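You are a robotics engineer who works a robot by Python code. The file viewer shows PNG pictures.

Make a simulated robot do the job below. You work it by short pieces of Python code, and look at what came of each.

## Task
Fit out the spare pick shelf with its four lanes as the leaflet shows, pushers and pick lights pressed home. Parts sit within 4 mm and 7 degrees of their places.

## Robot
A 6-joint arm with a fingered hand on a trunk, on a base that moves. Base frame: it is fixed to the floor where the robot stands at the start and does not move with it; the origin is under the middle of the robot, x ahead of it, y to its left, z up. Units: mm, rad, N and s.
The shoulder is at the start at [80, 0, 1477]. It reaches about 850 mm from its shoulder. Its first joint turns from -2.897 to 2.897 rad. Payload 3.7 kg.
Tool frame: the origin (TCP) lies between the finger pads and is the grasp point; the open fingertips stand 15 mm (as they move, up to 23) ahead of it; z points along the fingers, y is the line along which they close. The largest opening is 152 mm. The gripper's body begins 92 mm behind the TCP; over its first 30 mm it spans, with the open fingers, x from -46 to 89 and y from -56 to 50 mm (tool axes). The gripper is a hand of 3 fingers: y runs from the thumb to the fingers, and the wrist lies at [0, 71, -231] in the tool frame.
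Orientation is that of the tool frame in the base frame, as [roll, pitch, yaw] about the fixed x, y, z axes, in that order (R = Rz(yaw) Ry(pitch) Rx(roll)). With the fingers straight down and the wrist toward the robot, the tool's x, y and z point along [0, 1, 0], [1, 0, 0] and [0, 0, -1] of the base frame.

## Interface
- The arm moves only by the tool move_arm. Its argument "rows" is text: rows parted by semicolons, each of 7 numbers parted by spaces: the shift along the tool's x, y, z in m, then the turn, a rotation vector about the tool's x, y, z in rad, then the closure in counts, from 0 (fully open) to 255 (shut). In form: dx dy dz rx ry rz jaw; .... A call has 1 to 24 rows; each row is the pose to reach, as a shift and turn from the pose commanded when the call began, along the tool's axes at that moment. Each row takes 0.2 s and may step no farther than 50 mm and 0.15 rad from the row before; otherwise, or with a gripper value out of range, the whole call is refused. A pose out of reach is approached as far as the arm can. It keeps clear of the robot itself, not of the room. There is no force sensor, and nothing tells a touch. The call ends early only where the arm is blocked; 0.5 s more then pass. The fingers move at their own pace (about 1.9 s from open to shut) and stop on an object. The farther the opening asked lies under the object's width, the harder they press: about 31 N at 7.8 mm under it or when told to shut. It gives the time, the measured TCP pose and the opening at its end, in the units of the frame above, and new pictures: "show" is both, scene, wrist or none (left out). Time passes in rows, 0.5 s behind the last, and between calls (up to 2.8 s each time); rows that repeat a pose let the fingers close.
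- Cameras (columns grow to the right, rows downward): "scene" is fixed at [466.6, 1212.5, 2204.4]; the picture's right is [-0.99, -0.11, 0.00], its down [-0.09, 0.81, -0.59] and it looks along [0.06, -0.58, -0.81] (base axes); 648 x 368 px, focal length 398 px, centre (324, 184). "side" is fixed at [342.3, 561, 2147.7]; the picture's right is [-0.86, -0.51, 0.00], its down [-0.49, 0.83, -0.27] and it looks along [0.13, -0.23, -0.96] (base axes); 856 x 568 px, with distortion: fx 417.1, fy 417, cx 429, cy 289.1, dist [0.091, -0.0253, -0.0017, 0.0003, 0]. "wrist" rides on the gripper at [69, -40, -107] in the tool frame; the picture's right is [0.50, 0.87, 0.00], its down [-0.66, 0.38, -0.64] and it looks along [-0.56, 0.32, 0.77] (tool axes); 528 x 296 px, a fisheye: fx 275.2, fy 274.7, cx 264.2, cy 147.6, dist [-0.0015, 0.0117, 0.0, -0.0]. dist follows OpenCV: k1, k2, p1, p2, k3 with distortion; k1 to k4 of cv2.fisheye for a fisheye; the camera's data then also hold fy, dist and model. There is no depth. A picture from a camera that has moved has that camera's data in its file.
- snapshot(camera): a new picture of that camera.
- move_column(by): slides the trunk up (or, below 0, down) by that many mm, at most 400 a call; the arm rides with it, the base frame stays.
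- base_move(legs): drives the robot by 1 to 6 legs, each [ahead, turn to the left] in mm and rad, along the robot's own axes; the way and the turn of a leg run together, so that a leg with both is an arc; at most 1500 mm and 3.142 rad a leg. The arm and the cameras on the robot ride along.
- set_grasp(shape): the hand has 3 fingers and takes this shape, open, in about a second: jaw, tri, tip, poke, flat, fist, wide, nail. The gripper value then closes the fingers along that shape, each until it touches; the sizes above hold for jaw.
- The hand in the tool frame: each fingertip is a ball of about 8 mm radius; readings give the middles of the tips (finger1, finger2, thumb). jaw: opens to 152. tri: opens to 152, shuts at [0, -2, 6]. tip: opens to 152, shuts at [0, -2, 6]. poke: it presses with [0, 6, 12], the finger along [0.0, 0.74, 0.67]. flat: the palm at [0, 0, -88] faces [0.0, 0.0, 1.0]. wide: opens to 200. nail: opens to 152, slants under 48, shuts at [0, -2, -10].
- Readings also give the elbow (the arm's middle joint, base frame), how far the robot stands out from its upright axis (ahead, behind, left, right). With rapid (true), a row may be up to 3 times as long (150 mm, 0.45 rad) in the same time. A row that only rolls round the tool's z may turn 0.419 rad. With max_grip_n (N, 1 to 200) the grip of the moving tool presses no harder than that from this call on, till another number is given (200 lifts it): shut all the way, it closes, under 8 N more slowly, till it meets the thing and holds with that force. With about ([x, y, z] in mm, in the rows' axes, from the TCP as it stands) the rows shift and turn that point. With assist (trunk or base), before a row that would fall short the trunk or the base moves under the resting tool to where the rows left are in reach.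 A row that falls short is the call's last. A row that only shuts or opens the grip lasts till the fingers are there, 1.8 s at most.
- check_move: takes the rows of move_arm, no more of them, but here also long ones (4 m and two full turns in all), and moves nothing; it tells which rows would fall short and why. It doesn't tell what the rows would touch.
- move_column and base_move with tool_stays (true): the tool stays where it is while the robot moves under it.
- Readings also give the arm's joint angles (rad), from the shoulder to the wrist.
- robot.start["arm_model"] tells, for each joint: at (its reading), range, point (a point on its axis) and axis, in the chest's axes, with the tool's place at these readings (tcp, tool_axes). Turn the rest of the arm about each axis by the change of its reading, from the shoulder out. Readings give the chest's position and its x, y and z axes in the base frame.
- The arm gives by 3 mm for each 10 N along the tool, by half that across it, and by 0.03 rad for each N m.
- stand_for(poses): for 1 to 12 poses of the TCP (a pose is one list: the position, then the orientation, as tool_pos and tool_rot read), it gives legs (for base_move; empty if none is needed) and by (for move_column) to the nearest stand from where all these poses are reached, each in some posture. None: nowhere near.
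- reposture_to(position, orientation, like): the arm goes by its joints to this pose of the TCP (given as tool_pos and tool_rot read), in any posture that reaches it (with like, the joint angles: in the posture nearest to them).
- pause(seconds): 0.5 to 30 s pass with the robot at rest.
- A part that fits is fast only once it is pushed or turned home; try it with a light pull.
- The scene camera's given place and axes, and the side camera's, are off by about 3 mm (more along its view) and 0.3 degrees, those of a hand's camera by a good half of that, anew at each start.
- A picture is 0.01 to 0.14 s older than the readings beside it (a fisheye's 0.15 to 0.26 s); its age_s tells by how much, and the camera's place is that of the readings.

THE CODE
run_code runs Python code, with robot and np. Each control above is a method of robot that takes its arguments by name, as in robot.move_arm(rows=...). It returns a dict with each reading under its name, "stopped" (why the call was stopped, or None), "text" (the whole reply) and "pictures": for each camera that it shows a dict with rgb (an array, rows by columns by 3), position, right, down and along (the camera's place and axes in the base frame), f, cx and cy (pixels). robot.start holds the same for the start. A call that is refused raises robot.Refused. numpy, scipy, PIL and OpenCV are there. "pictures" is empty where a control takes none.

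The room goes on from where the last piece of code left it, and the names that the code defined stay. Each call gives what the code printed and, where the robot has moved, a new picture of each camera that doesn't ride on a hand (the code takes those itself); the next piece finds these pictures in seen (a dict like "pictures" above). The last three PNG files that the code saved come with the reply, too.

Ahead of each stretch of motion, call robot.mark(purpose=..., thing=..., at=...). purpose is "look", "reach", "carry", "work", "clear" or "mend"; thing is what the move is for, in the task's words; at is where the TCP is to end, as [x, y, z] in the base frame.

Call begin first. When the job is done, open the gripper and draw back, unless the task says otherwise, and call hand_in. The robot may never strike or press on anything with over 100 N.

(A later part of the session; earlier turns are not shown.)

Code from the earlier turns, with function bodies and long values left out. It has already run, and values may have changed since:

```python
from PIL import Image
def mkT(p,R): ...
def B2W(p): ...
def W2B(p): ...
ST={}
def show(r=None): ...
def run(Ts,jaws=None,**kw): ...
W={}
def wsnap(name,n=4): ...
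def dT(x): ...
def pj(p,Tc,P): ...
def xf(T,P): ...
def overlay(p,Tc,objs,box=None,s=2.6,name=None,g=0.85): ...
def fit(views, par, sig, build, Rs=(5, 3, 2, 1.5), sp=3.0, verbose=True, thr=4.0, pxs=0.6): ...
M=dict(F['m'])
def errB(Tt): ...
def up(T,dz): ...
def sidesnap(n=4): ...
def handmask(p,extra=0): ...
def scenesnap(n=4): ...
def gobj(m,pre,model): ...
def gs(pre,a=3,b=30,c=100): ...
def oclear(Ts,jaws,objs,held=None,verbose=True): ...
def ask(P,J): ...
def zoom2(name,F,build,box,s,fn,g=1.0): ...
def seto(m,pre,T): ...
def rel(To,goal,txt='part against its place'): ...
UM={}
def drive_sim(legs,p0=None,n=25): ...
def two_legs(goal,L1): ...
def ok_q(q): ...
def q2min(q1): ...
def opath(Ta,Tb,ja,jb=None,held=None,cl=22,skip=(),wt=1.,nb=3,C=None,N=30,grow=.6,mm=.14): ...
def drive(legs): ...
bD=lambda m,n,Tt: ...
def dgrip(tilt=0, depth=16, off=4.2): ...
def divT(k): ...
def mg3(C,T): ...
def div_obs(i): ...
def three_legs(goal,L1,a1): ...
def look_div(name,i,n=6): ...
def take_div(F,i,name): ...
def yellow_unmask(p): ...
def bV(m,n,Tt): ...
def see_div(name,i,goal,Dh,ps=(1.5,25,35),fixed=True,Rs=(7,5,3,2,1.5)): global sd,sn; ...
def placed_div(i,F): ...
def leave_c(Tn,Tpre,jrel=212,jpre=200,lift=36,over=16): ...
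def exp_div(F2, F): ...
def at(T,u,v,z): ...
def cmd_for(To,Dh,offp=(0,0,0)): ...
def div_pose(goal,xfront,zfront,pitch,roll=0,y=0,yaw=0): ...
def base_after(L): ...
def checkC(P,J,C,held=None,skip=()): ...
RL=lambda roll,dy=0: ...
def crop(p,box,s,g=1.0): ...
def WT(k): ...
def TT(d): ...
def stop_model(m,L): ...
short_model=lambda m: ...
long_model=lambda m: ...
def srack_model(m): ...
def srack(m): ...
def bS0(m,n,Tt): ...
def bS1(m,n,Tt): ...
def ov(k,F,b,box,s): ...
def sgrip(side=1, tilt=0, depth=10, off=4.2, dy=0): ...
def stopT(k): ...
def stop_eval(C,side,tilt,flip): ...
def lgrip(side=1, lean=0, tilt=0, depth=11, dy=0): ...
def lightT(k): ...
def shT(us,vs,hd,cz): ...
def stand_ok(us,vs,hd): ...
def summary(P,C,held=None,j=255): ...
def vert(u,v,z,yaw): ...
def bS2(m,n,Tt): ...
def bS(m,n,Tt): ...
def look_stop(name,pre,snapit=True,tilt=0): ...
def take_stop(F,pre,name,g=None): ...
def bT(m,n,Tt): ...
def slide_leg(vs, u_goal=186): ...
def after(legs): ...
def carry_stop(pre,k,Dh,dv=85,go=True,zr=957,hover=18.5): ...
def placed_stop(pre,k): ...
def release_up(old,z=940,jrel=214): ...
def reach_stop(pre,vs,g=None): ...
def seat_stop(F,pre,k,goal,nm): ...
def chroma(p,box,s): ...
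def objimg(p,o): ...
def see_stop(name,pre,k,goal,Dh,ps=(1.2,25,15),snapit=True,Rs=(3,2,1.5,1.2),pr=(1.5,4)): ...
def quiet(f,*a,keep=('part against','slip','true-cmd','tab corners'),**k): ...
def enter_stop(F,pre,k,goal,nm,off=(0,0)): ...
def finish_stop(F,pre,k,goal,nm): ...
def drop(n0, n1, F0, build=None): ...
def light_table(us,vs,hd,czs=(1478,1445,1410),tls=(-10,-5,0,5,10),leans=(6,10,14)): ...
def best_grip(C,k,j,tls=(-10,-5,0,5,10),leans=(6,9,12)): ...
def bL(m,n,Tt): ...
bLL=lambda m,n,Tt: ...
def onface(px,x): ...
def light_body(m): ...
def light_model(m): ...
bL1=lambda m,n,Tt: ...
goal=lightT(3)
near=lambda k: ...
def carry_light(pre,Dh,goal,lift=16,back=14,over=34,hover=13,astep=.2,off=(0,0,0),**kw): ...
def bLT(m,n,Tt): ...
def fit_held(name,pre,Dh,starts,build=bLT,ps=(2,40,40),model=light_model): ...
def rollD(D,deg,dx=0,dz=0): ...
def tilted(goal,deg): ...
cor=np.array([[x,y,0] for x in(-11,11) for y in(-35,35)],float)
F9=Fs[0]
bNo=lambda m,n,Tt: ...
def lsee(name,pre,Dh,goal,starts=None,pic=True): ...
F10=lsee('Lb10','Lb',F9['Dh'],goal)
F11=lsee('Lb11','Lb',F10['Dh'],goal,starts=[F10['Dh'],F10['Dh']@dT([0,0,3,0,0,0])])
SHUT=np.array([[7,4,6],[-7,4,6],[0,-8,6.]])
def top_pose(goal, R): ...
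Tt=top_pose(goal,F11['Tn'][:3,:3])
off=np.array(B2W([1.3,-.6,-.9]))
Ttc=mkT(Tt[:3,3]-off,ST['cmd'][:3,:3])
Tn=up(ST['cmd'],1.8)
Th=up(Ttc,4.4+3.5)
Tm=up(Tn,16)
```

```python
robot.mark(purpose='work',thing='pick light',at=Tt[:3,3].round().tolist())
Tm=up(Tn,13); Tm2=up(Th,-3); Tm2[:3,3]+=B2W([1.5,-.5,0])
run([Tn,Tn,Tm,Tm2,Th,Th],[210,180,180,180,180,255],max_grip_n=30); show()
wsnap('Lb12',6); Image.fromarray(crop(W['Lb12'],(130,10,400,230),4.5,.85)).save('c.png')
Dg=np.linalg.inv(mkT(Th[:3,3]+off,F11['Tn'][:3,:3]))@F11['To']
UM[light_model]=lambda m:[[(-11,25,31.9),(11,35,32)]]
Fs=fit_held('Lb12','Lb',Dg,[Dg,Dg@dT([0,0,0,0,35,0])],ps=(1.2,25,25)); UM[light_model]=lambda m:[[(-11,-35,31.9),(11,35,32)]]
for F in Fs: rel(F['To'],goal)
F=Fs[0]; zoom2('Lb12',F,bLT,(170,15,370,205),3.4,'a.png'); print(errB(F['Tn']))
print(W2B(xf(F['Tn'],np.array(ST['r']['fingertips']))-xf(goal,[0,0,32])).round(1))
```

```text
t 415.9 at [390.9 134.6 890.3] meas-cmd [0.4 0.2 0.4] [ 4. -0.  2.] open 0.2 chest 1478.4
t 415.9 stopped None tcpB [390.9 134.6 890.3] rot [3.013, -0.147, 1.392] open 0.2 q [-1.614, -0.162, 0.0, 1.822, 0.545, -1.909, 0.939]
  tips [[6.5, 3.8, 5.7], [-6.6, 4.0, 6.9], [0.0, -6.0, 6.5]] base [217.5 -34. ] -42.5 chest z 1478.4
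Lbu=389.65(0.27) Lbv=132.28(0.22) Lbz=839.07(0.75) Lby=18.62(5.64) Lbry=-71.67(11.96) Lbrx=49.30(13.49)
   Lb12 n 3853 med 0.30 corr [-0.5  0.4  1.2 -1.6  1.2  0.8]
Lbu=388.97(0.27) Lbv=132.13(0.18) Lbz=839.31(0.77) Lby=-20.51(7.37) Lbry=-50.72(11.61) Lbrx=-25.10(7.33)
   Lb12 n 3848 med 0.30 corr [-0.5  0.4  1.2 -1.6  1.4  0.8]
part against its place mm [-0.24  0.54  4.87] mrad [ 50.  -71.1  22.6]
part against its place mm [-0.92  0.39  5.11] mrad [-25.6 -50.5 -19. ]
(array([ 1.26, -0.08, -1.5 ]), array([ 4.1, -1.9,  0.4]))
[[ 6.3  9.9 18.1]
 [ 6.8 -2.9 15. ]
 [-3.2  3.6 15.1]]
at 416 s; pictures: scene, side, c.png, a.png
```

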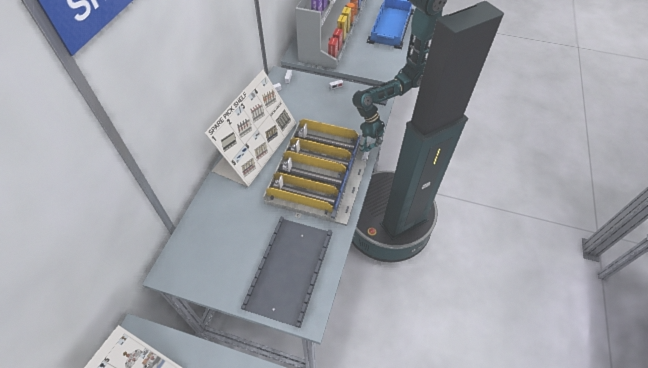

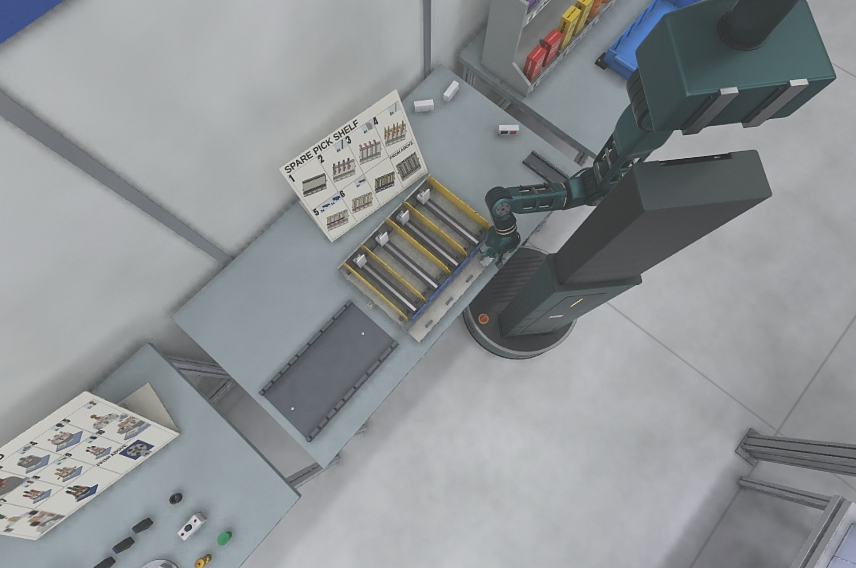

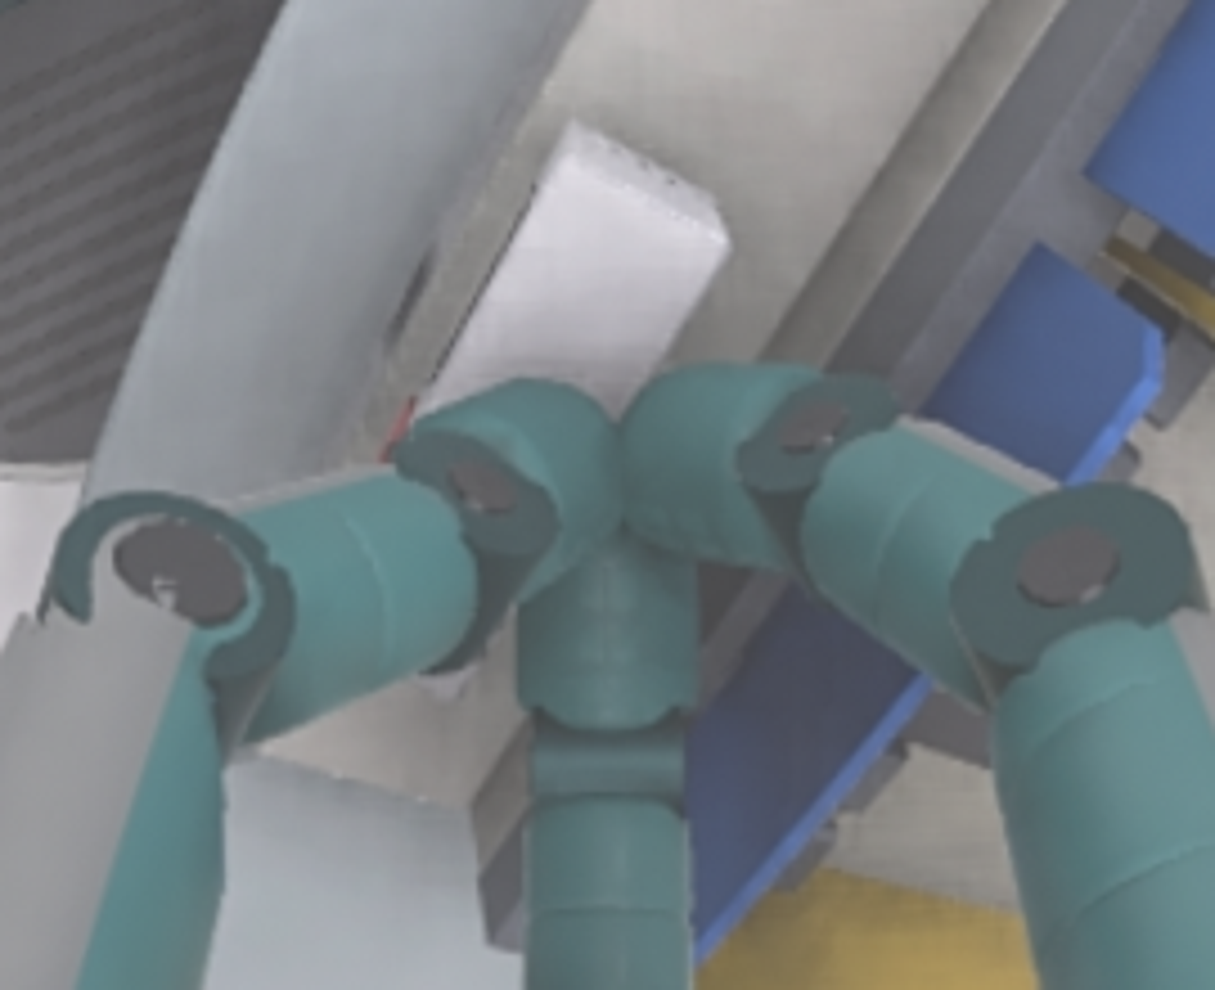

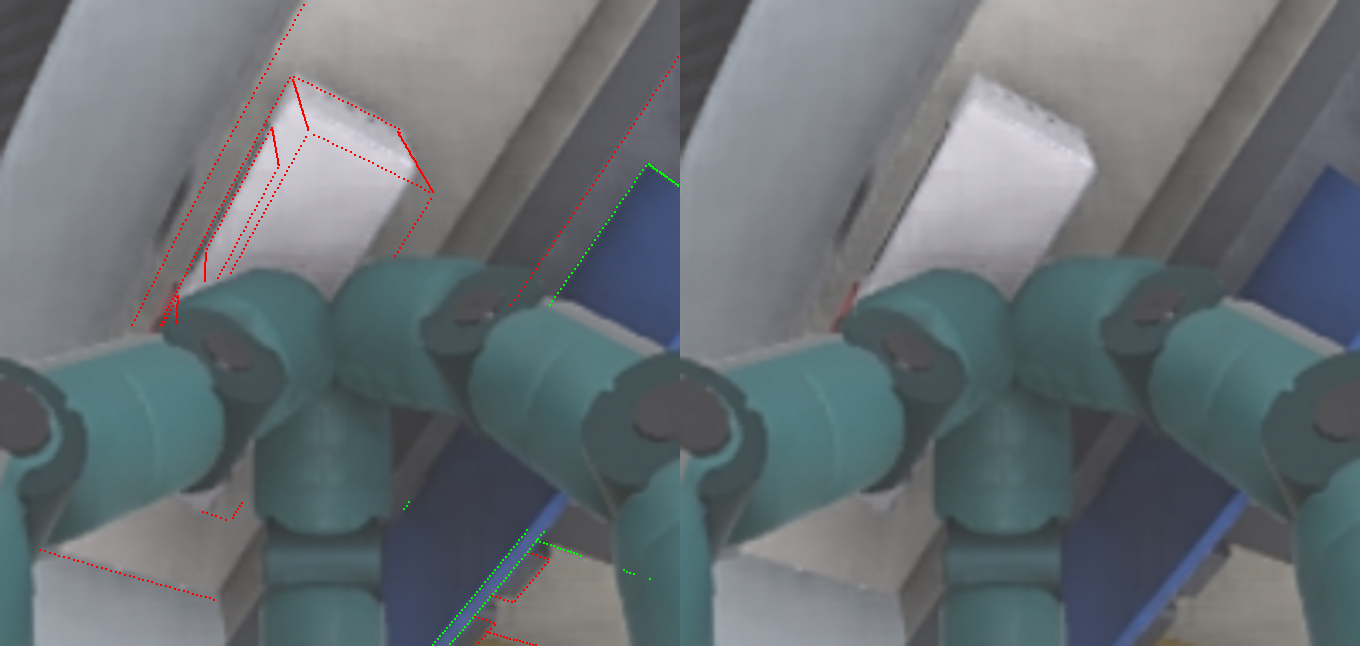

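```python
UM[light_model]=lambda m:[[(-11,25,31.9),(11,35,32)]]
Tn12=Fs[0]['Tn']
st=[np.linalg.inv(Tn12)@goal@dT([dx,0,dz,0,-np.radians(d)*1000,0]) for d,dx,dz in((10,0,4.4),(13,0,3),(16,-.5,3.2),(20,-1,4))]
Fs=fit_held('Lb12','Lb',Dg,st,ps=(1.5,40,25)); UM[light_model]=lambda m:[[(-11,-35,31.9),(11,35,32)]]
for F in Fs: rel(F['To'],goal); print(W2B(xf(F['To'],cor)).round(1).tolist())
ims=[overlay(W['Lb12'],F['Tc']['Lb12'],[gobj(F['m'],'Lb',light_model)],box=(195,25,315,180),s=4.5) for F in Fs]
Image.fromarray(np.vstack([np.hstack(ims[:2]),np.hstack(ims[2:])])).save('a.png')
S=sidesnap(8); Image.fromarray(crop(S,(460,235,510,280),22)).save('b.png')
Sc=scenesnap(8); Image.fromarray(crop(Sc,(345,130,390,170),24)).save('c.png')
```

```text
Lbu=391.92(0.23) Lbv=131.81(0.17) Lbz=837.06(0.78) Lby=10.78(4.14) Lbry=-253.96(5.43) Lbrx=-29.30(7.24)
   Lb12 n 3942 med 0.29 corr [-0.5  0.3  1.1 -1.4  1.4  0.8]
Lbu=392.04(0.23) Lbv=131.78(0.17) Lbz=836.65(0.78) Lby=9.88(4.29) Lbry=-254.19(5.43) Lbrx=-27.71(7.36)
   Lb12 n 3936 med 0.29 corr [-0.5  0.3  1.1 -1.5  1.4  0.8]
Lbu=392.02(0.23) Lbv=131.79(0.17) Lbz=836.78(0.78) Lby=9.28(4.23) Lbry=-256.07(5.42) Lbrx=-27.54(7.43)
   Lb12 n 3942 med 0.29 corr [-0.5  0.3  1.1 -1.5  1.5  0.8]
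Lbu=388.67(0.59) Lbv=132.25(0.23) Lbz=838.74(1.22) Lby=-5.77(12.11) Lbry=-395.49(17.27) Lbrx=-23.96(9.70)
   Lb12 n 3794 med 0.30 corr [-0.5  0.4  1.2 -1.7  1.2  0.8]
part against its place mm [2.03 0.07 2.86] mrad [ -27.5 -254.1    9.2]
[[381.4, 96.7, 835.3], [381.2, 166.7, 833.3], [402.7, 96.9, 840.8], [402.4, 166.9, 838.8]]
part against its place mm [2.15 0.04 2.44] mrad [ -26.  -254.3    8.5]
[[381.5, 96.7, 834.8], [381.3, 166.7, 832.9], [402.8, 96.9, 840.3], [402.6, 166.9, 838.5]]
part against its place mm [2.13 0.06 2.58] mrad [ -25.9 -256.2    7.9]
[[381.5, 96.7, 834.9], [381.3, 166.7, 833.1], [402.7, 96.9, 840.5], [402.6, 166.9, 838.6]]
part against its place mm [-1.22  0.51  4.54] mrad [ -24.4 -395.4   -8.3]
[[378.0, 97.3, 835.3], [379.0, 167.3, 833.7], [398.3, 97.2, 843.8], [399.3, 167.2, 842.2]]
at 416 s; pictures: a.png, b.png, c.png
```

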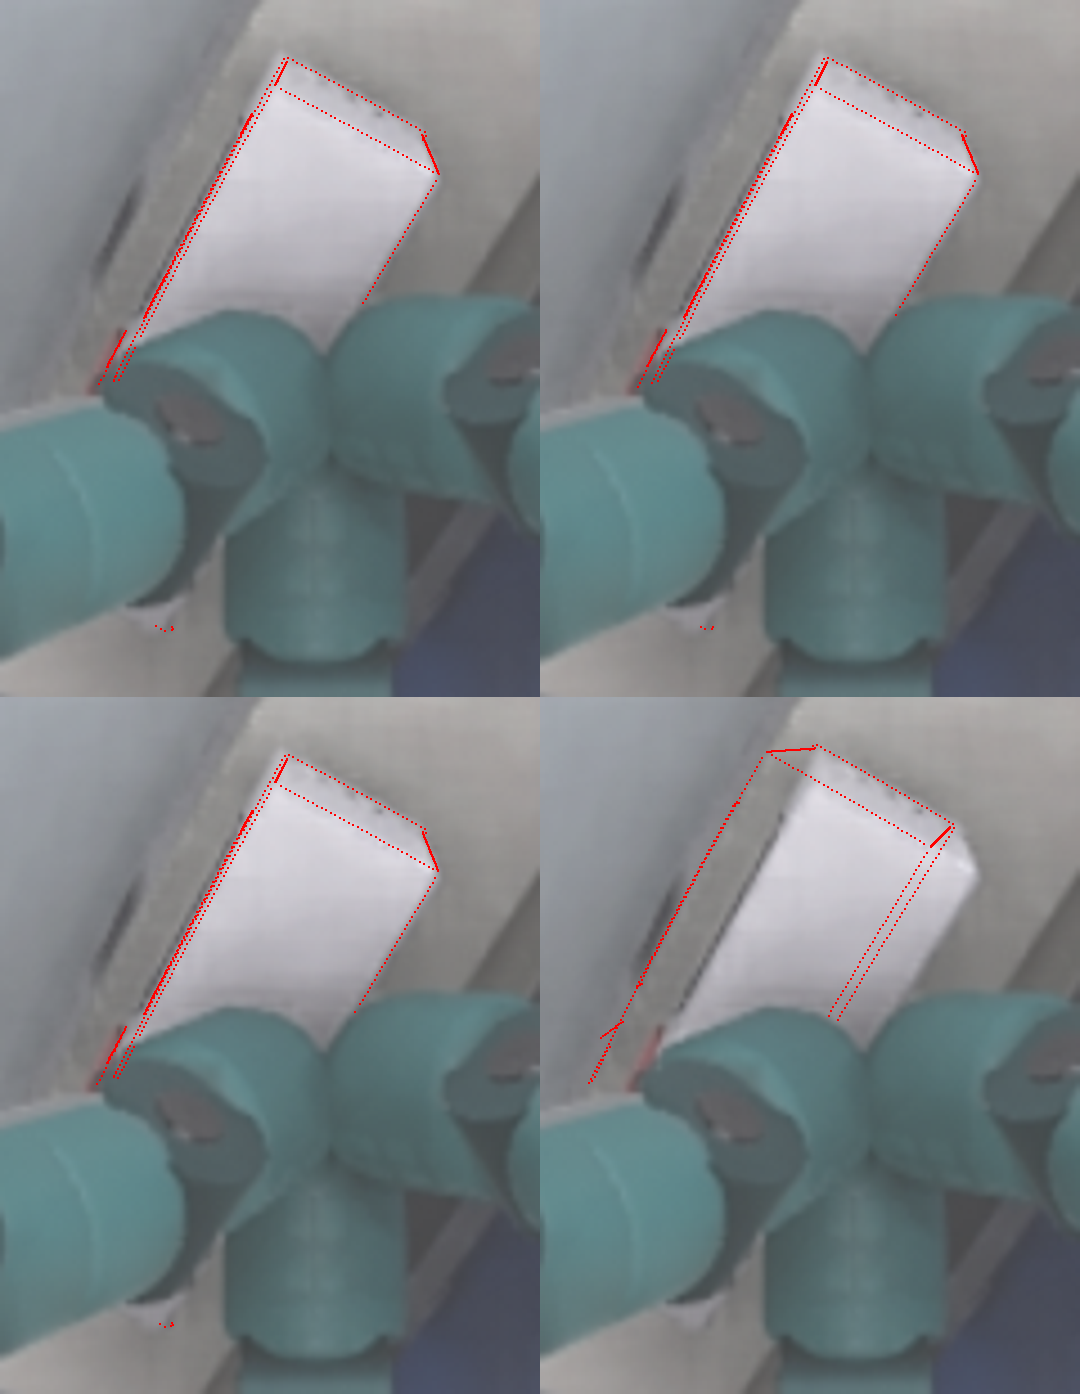

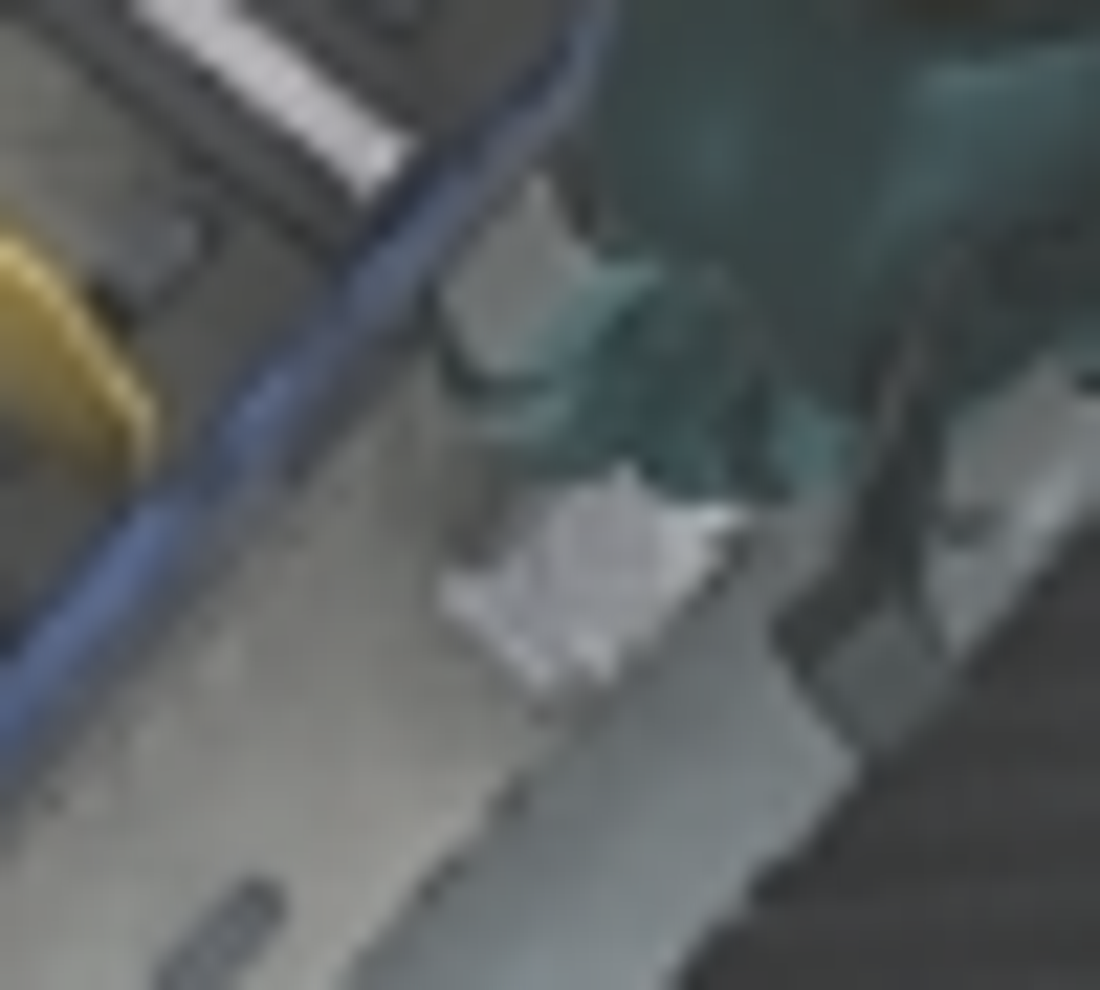

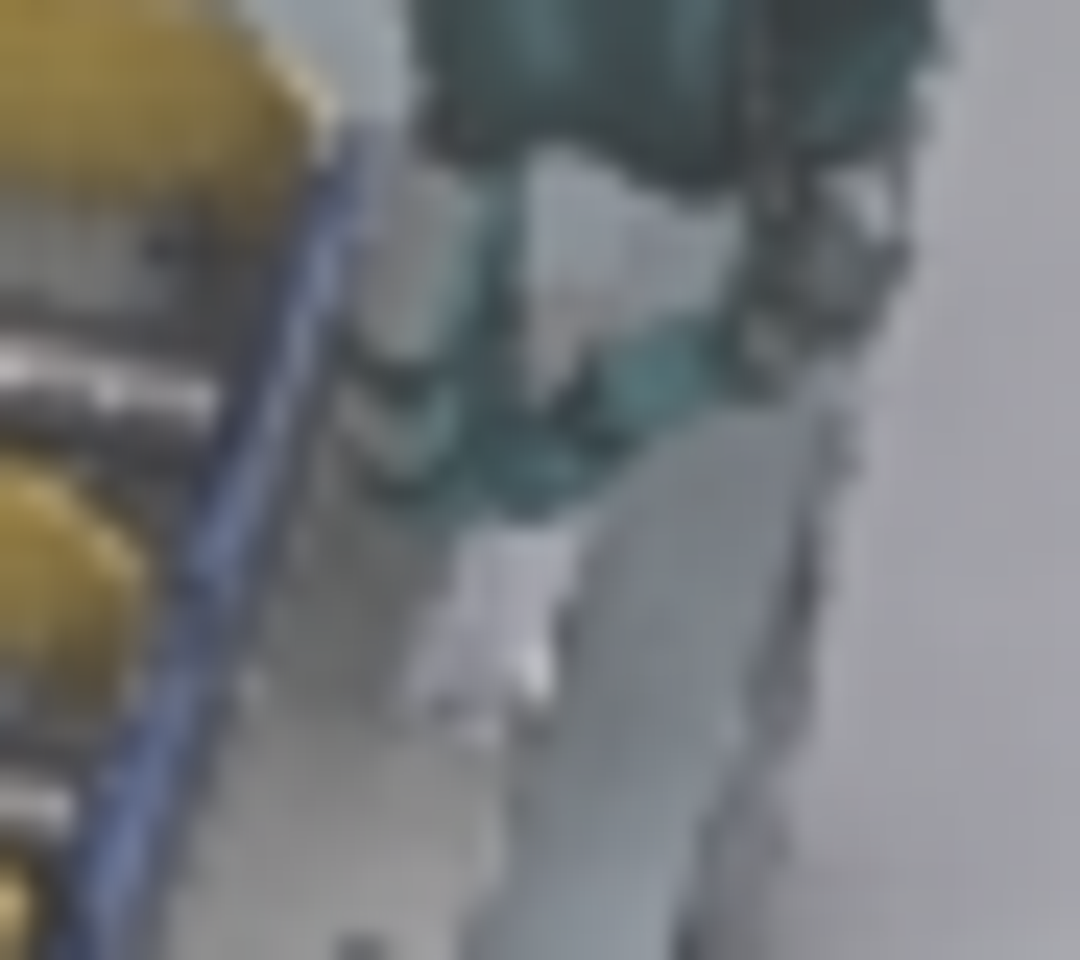

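```python
F12=Fs[0]
for k in W:
    if k[:2] in('PB','PC','PD','PA'):
        p=W[k]; print(k,'cmd z %.1f'%p['cmd'][2,3],'meas-cmd',W2B(p['T'][:3,3]-p['cmd'][:3,3]).round(1),'t',p['r']['t'],W2B(p['T'][:3,3]).round(0))
Image.fromarray(np.vstack([crop(W[k],(0,0,528,296),2.4,.9) for k in('leaf1','leaf2')])).save('a.png')
```

```text
PB1 cmd z 906.0 meas-cmd [ 0.5 -0.1 -0.3] t 101.9 [631. -87. 906.]
PB2 cmd z 875.2 meas-cmd [-0.1  0.8 -0.4] t 103.4 [630. -85. 875.]
PB3 cmd z 875.2 meas-cmd [ 0.   0.6 -0.3] t 104.9 [630. -86. 875.]
PB4 cmd z 940.9 meas-cmd [ 1.5 -0.   0. ] t 110.0 [667. 331. 941.]
PB5 cmd z 935.4 meas-cmd [-0.7  0.   0.9] t 111.3 [663. 329. 936.]
PB6 cmd z 924.3 meas-cmd [ 0.6 -0.2  2.7] t 113.0 [665. 329. 927.]
PB7 cmd z 918.3 meas-cmd [-0.2 -0.2  7.9] t 114.3 [664. 329. 926.]
PB8 cmd z 930.3 meas-cmd [-0.1 -1.8  0. ] t 115.6 [664. 327. 930.]
PB9 cmd z 914.3 meas-cmd [-0.1  0.1 11.1] t 116.9 [664. 329. 925.]
PC1 cmd z 904.0 meas-cmd [ 0.1 -0.6 -0.7] t 122.0 [ 493. -109.  903.]
PC2 cmd z 873.5 meas-cmd [ 0.7  0.3 -0.6] t 124.5 [ 494. -107.  873.]
PC3 cmd z 940.2 meas-cmd [0.1 0.8 1.4] t 129.0 [667. 432. 942.]
PC4 cmd z 923.3 meas-cmd [ 0.1 -0.3  1.6] t 131.1 [664. 431. 925.]
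PC5 cmd z 928.3 meas-cmd [ 0.4  0.6 -0.2] t 133.1 [664. 432. 928.]
PD0 cmd z 934.4 meas-cmd [0. 0. 0.] t 145.8 [ 457. -128.  934.]
PD1 cmd z 872.7 meas-cmd [-0.2  0.4  1.3] t 148.2 [ 427. -106.  874.]
PD2 cmd z 872.7 meas-cmd [-0.4  0.5  1. ] t 149.7 [ 427. -105.  874.]
PD3 cmd z 938.7 meas-cmd [ 0.  -0.4  0.1] t 154.8 [665. 231. 939.]
PD4 cmd z 927.0 meas-cmd [1.  0.2 0.5] t 156.9 [664. 230. 927.]
PD5 cmd z 931.0 meas-cmd [ 1.2 -0.5  1. ] t 159.0 [664. 229. 932.]
PA1 cmd z 904.8 meas-cmd [ 0.3  0.9 -0.7] t 165.9 [ 825. -153.  904.]
PA1b cmd z 882.8 meas-cmd [-0.7  0.3 -0.3] t 166.9 [ 824. -154.  882.]
PA2 cmd z 873.6 meas-cmd [-0.2  1.5 -0.3] t 169.1 [ 824. -152.  873.]
PA3 cmd z 941.3 meas-cmd [ 3.4  0.9 -0. ] t 175.2 [670. 132. 941.]
PA4 cmd z 926.4 meas-cmd [0.  1.5 0.5] t 177.3 [663. 131. 927.]
PA5 cmd z 930.4 meas-cmd [1.3 1.1 0. ] t 179.3 [664. 130. 930.]
PA6 cmd z 980.9 meas-cmd [0.1 2.  0.2] t 182.1 [664. 137. 981.]
at 416 s; pictures: a.png
```

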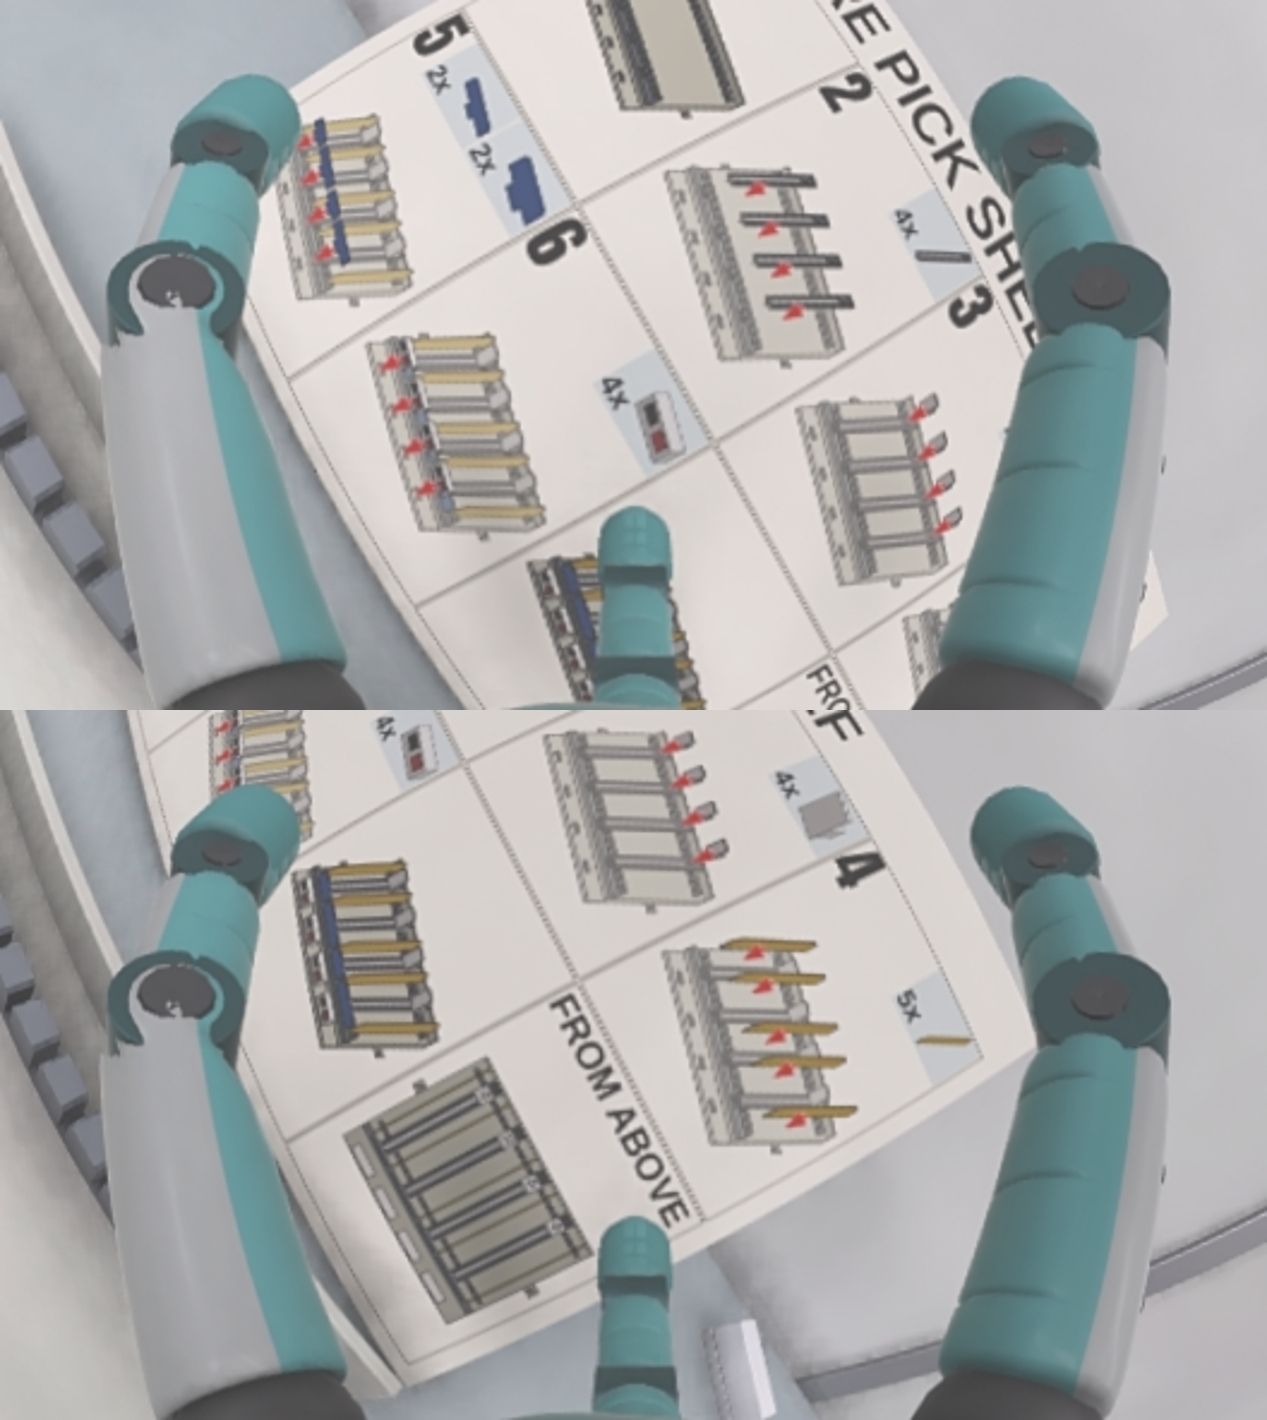

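```python
T0=ST['cmd'].copy()
def sh(T,u=0,v=0,z=0): T=T.copy(); T[:3,3]+=B2W([u,v,z]); return T
P=[sh(T0,-5.2,0,-1),sh(T0,-5.2,0,-3.4),sh(T0,-3,0,-4.8),sh(T0,-.7,0,-6.1),sh(T0,1.4,0,-7.4),sh(T0,1.4,0,-7.4)]
robot.mark(purpose='mend',thing='pick light',at=P[-1][:3,3].round().tolist())
run(P,255); show()
def topsee(name,pre,goal,starts,Tguess=None):
    wsnap(name,6); UM[light_model]=lambda m:[[(-11,27,31.9),(11,35,32)]]
    p=W[name]; p['mask']=handmask(p); F0=fit([(name,p,(1.2,4))],M,{'yaw':.01},bT,Rs=(5,3,2),thr=3,verbose=False); Ti=np.linalg.inv(F0['Tt'][name])
    st=[Ti@goal@dT([dx,0,dz,0,-np.radians(d)*1000,0]) for d,dx,dz in starts]
    Fs=fit_held(name,pre,st[0],st,ps=(1.5,40,25)); UM[light_model]=lambda m:[[(-11,-35,31.9),(11,35,32)]]
    for F in Fs: F['rel']=rel(F['To'],goal)
    ims=[overlay(p,F['Tc'][name],[gobj(F['m'],pre,light_model)],box=(195,25,325,190),s=4.2) for F in Fs]
    while len(ims)<4: ims.append(np.array(Image.fromarray(crop(p,(195,25,325,190),4.2)).resize(ims[0].shape[1::-1])))
    Image.fromarray(np.vstack([np.hstack(ims[:2]),np.hstack(ims[2:4])])).save('a.png')
    print('true-cmd',errB(Fs[0]['Tn']),'tips',W2B(xf(Fs[0]['Tn'],np.array(ST['r']['fingertips']))-goal[:3,3]).round(1).tolist()); return Fs
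Fs=topsee('Lb13','Lb',goal,[(0,0,1),(4,1,2),(8,1.5,2.5)])
```

```text
t 417.5 at [394.6 133.3 887.2] meas-cmd [ 2.7 -1.1  4.7] [8. 1. 1.] open 0.2 chest 1478.5
t 417.5 stopped None tcpB [394.6 133.3 887.2] rot [3.014, -0.151, 1.391] open 0.2 q [-1.606, -0.157, 0.0, 1.808, 0.543, -1.902, 0.922]
  tips [[6.6, 3.1, 4.5], [-6.2, 3.5, 6.3], [0.0, -5.3, 5.5]] base [217.5 -34. ] -42.5 chest z 1478.5
Lbu=390.15(0.30) Lbv=132.15(0.23) Lbz=837.95(1.00) Lby=32.31(4.82) Lbry=-107.85(12.37) Lbrx=30.24(10.38)
   Lb13 n 3845 med 0.28 corr [-0.1 -0.8  1.3 -1.3  1.4  0.7]
Lbu=391.52(0.30) Lbv=132.16(0.22) Lbz=837.72(1.04) Lby=32.41(3.57) Lbry=-222.80(6.51) Lbrx=-8.77(14.42)
   Lb13 n 3938 med 0.28 corr [-0.1 -0.8  1.3 -1.3  1.5  0.7]
Lbu=392.21(0.23) Lbv=131.78(0.17) Lbz=835.51(0.80) Lby=23.49(3.91) Lbry=-242.57(5.70) Lbrx=-36.31(7.95)
   Lb13 n 3967 med 0.28 corr [-0.1 -0.8  1.3 -1.2  1.6  0.7]
part against its place mm [0.26 0.41 3.74] mrad [  32.1 -107.3   36.1]
part against its place mm [1.63 0.43 3.52] mrad [  -4.9 -222.9   33.5]
part against its place mm [2.32 0.05 1.31] mrad [ -33.  -243.    21.1]
true-cmd (array([ 1.94, -0.01,  3.26]), array([ 8.2, -1.8,  1. ])) tips [[7.5, 9.9, 48.6], [8.3, -2.5, 44.9], [-0.6, 3.6, 45.5]]
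at 418 s; pictures: scene, side, a.png
```

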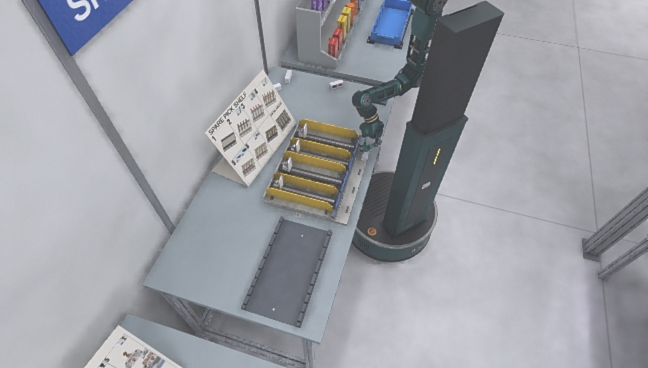

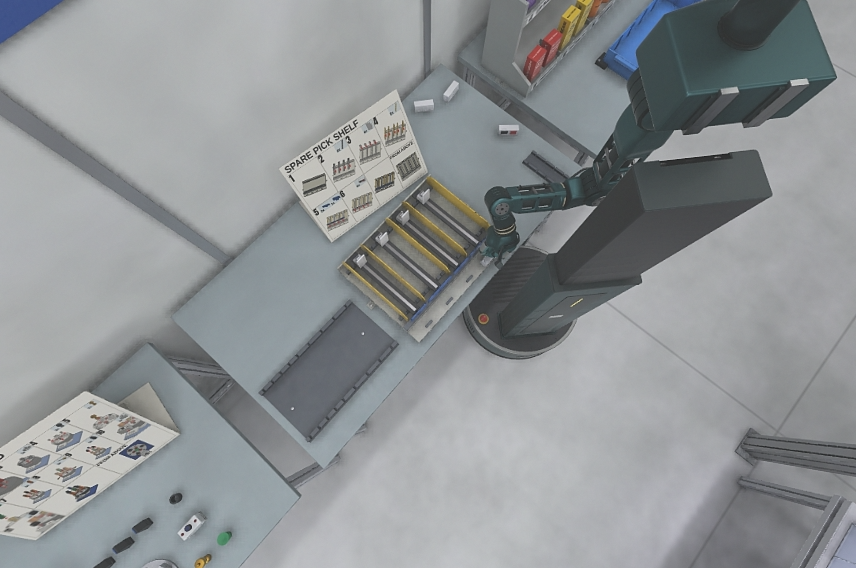

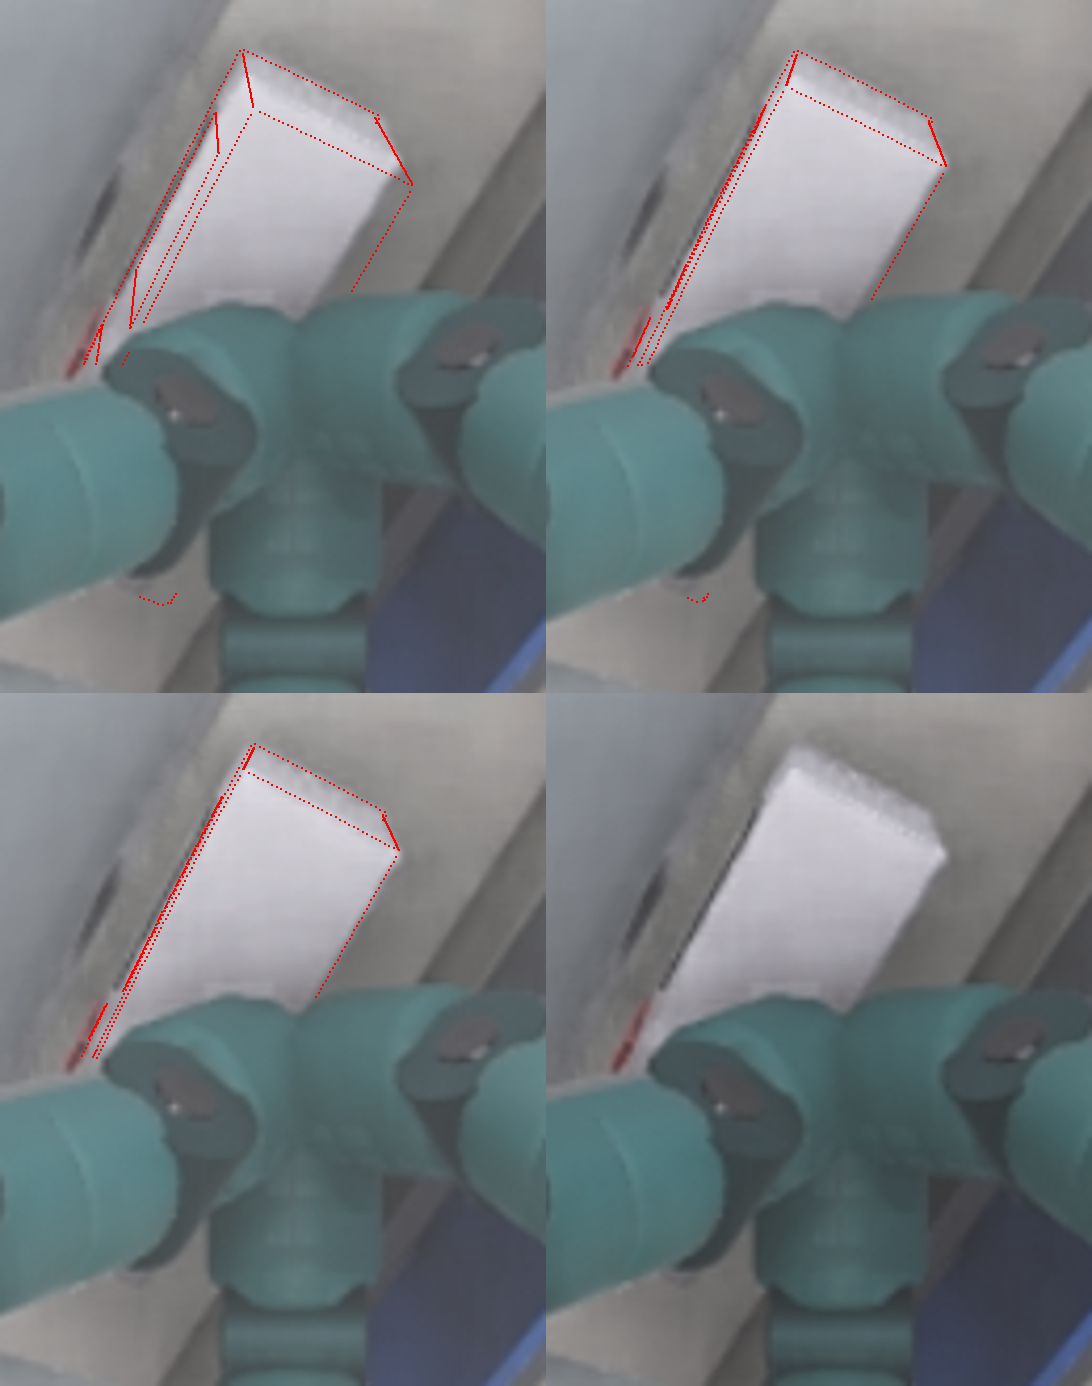

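```python
Image.fromarray(np.vstack([np.hstack([crop(W[k],(205,25,305,110),6.8,.8) for k in('Lb12','Lb13')]),np.hstack([crop(W[k],(195,135,295,185),6.8,.9) for k in('Lb12','Lb13')])])).save('a.png')
p=W['s1done']; p['mask']=handmask(p)
Fq=fit([('s1done',p,(1.2,4))],M,{'lu':1,'lw':.6,'ll':1,'lt':1.},bT,Rs=(4,3,2,1.5),thr=2.5,sp=1.)
zoom2('s1done',Fq,bT,(160,150,260,290),6,'b.png')
```

```text
lu=-188.89(0.15) lw=6.86(0.19) ll=29.10(0.38) lt=-8.70(0.32)
   s1done n 5003 med 0.32 corr [-1.5  0.5  1.9  1.1  1.8  0.3]
at 418 s; pictures: a.png, b.png
```

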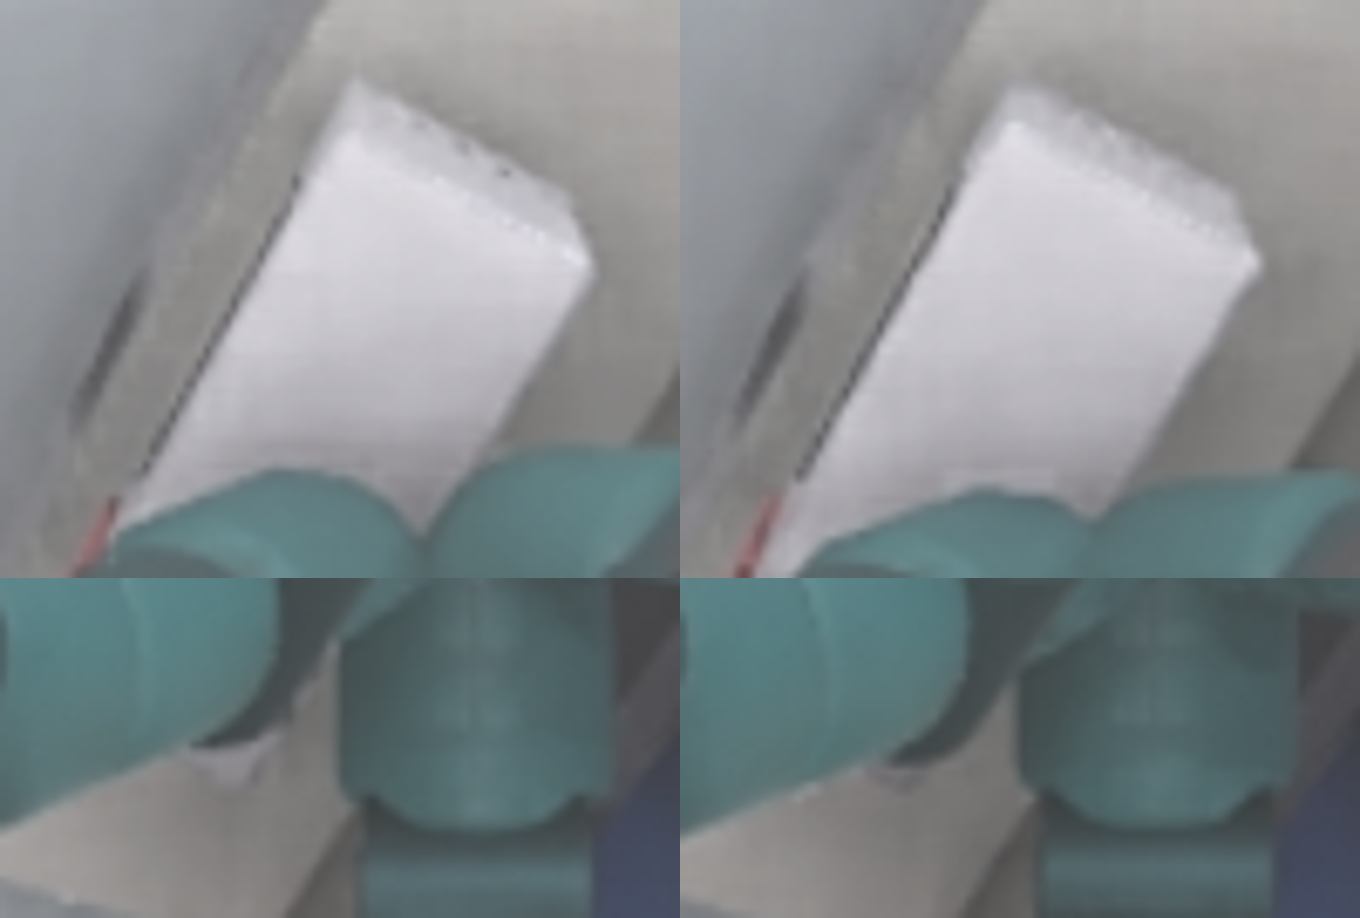

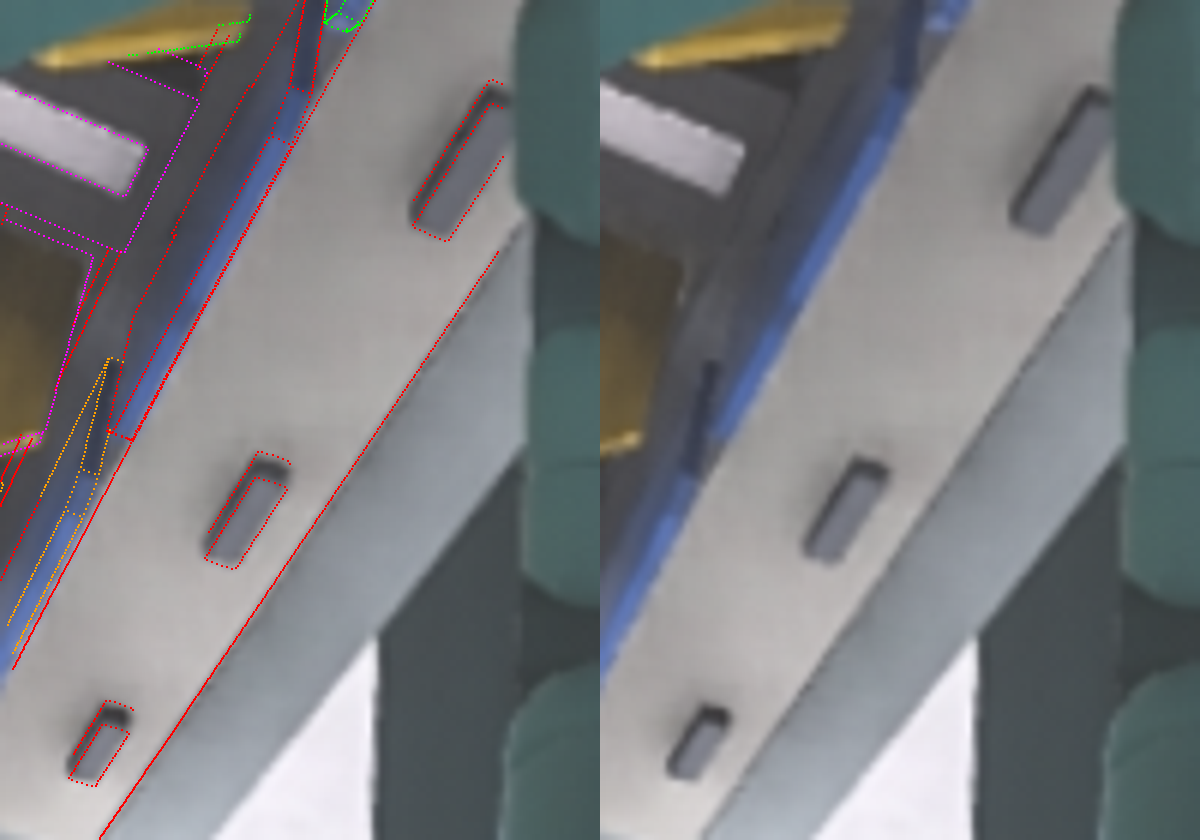

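```python
def scanz(name,Fb,far,zs=(1,2.5,4,5.5,7)):
    p=W[name]; out=[]; Tc=Fb['Tc'][name]; p['mask']=handmask(p); corr=Fb['corr'][name]
    for z in zs:
        m=dict(Fb['m']); To=Fb['To'].copy(); c=xf(To,[0,35,16]); d=(Tc[:3,3]-c); d/=d[2]; To[:3,3]+=d*(834.2+z-To[2,3]); seto(m,'Lb',To)
        s_=gs('Lb',1.5,40,60); s_['Lbz']=.01
        F=fit([(name,p,(1.2,4),corr)],m,s_,bLT,Rs=(3,2,1.5,1.5),thr=2.5,sp=1.2,verbose=False); To=gobj(F['m'],'Lb',light_model)[0]; F['To']=To
        uv=pj(p,F['Tc'][name],xf(To,np.array([[10.3,-34.3,31.4]])))[0]
        print(name,z,'far corner off',(uv-far).round(1),end=' '); rel(To,goal); out.append(F)
    return out
A12=scanz('Lb12',F12,np.array([230.5,164.9])); A13=scanz('Lb13',Fs[1],np.array([229.1,165.7]))
ims=[overlay(W['Lb12'],F['Tc']['Lb12'],[gobj(F['m'],'Lb',light_model)],box=(205,28,300,175),s=4.8) for F in A12]
Image.fromarray(np.vstack([np.hstack(ims[:3]),np.hstack(ims[2:])])).save('a.png')
```

```text
Lb12 1 far corner off [ 2.1 -1.5] part against its place mm [ 2.59 -0.15  1.  ] mrad [ -28.5 -253.4    8.6]
Lb12 2.5 far corner off [ 1.7 -0.4] part against its place mm [ 2.2  -0.02  2.5 ] mrad [ -31.6 -256.3    7.7]
Lb12 4 far corner off [1.4 0.8] part against its place mm [1.85 0.12 4.  ] mrad [ -35.  -260.6    8.4]
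Lb12 5.5 far corner off [1.3 2. ] part against its place mm [1.53 0.29 5.5 ] mrad [ -37.2 -264.9   11.3]
Lb12 7 far corner off [1.6 3.3] part against its place mm [1.23 0.48 7.  ] mrad [ -38.8 -269.9   21.7]
Lb13 1 far corner off [ 1.7 -0.3] part against its place mm [ 2.45 -0.08  1.  ] mrad [ -43.4 -246.1   18.3]
Lb13 2.5 far corner off [1.4 1. ] part against its place mm [2.15 0.03 2.5 ] mrad [ -46.6 -251.9   19.2]
Lb13 4 far corner off [1.8 2.3] part against its place mm [1.86 0.22 4.  ] mrad [ -48.9 -255.3   30.6]
Lb13 5.5 far corner off [2.5 3.7] part against its place mm [1.38 0.45 5.5 ] mrad [ -49.2 -248.9   41.6]
Lb13 7 far corner off [2.4 5. ] part against its place mm [1.05 0.52 7.  ] mrad [ -54.  -250.    43.2]
at 418 s; pictures: a.png
```

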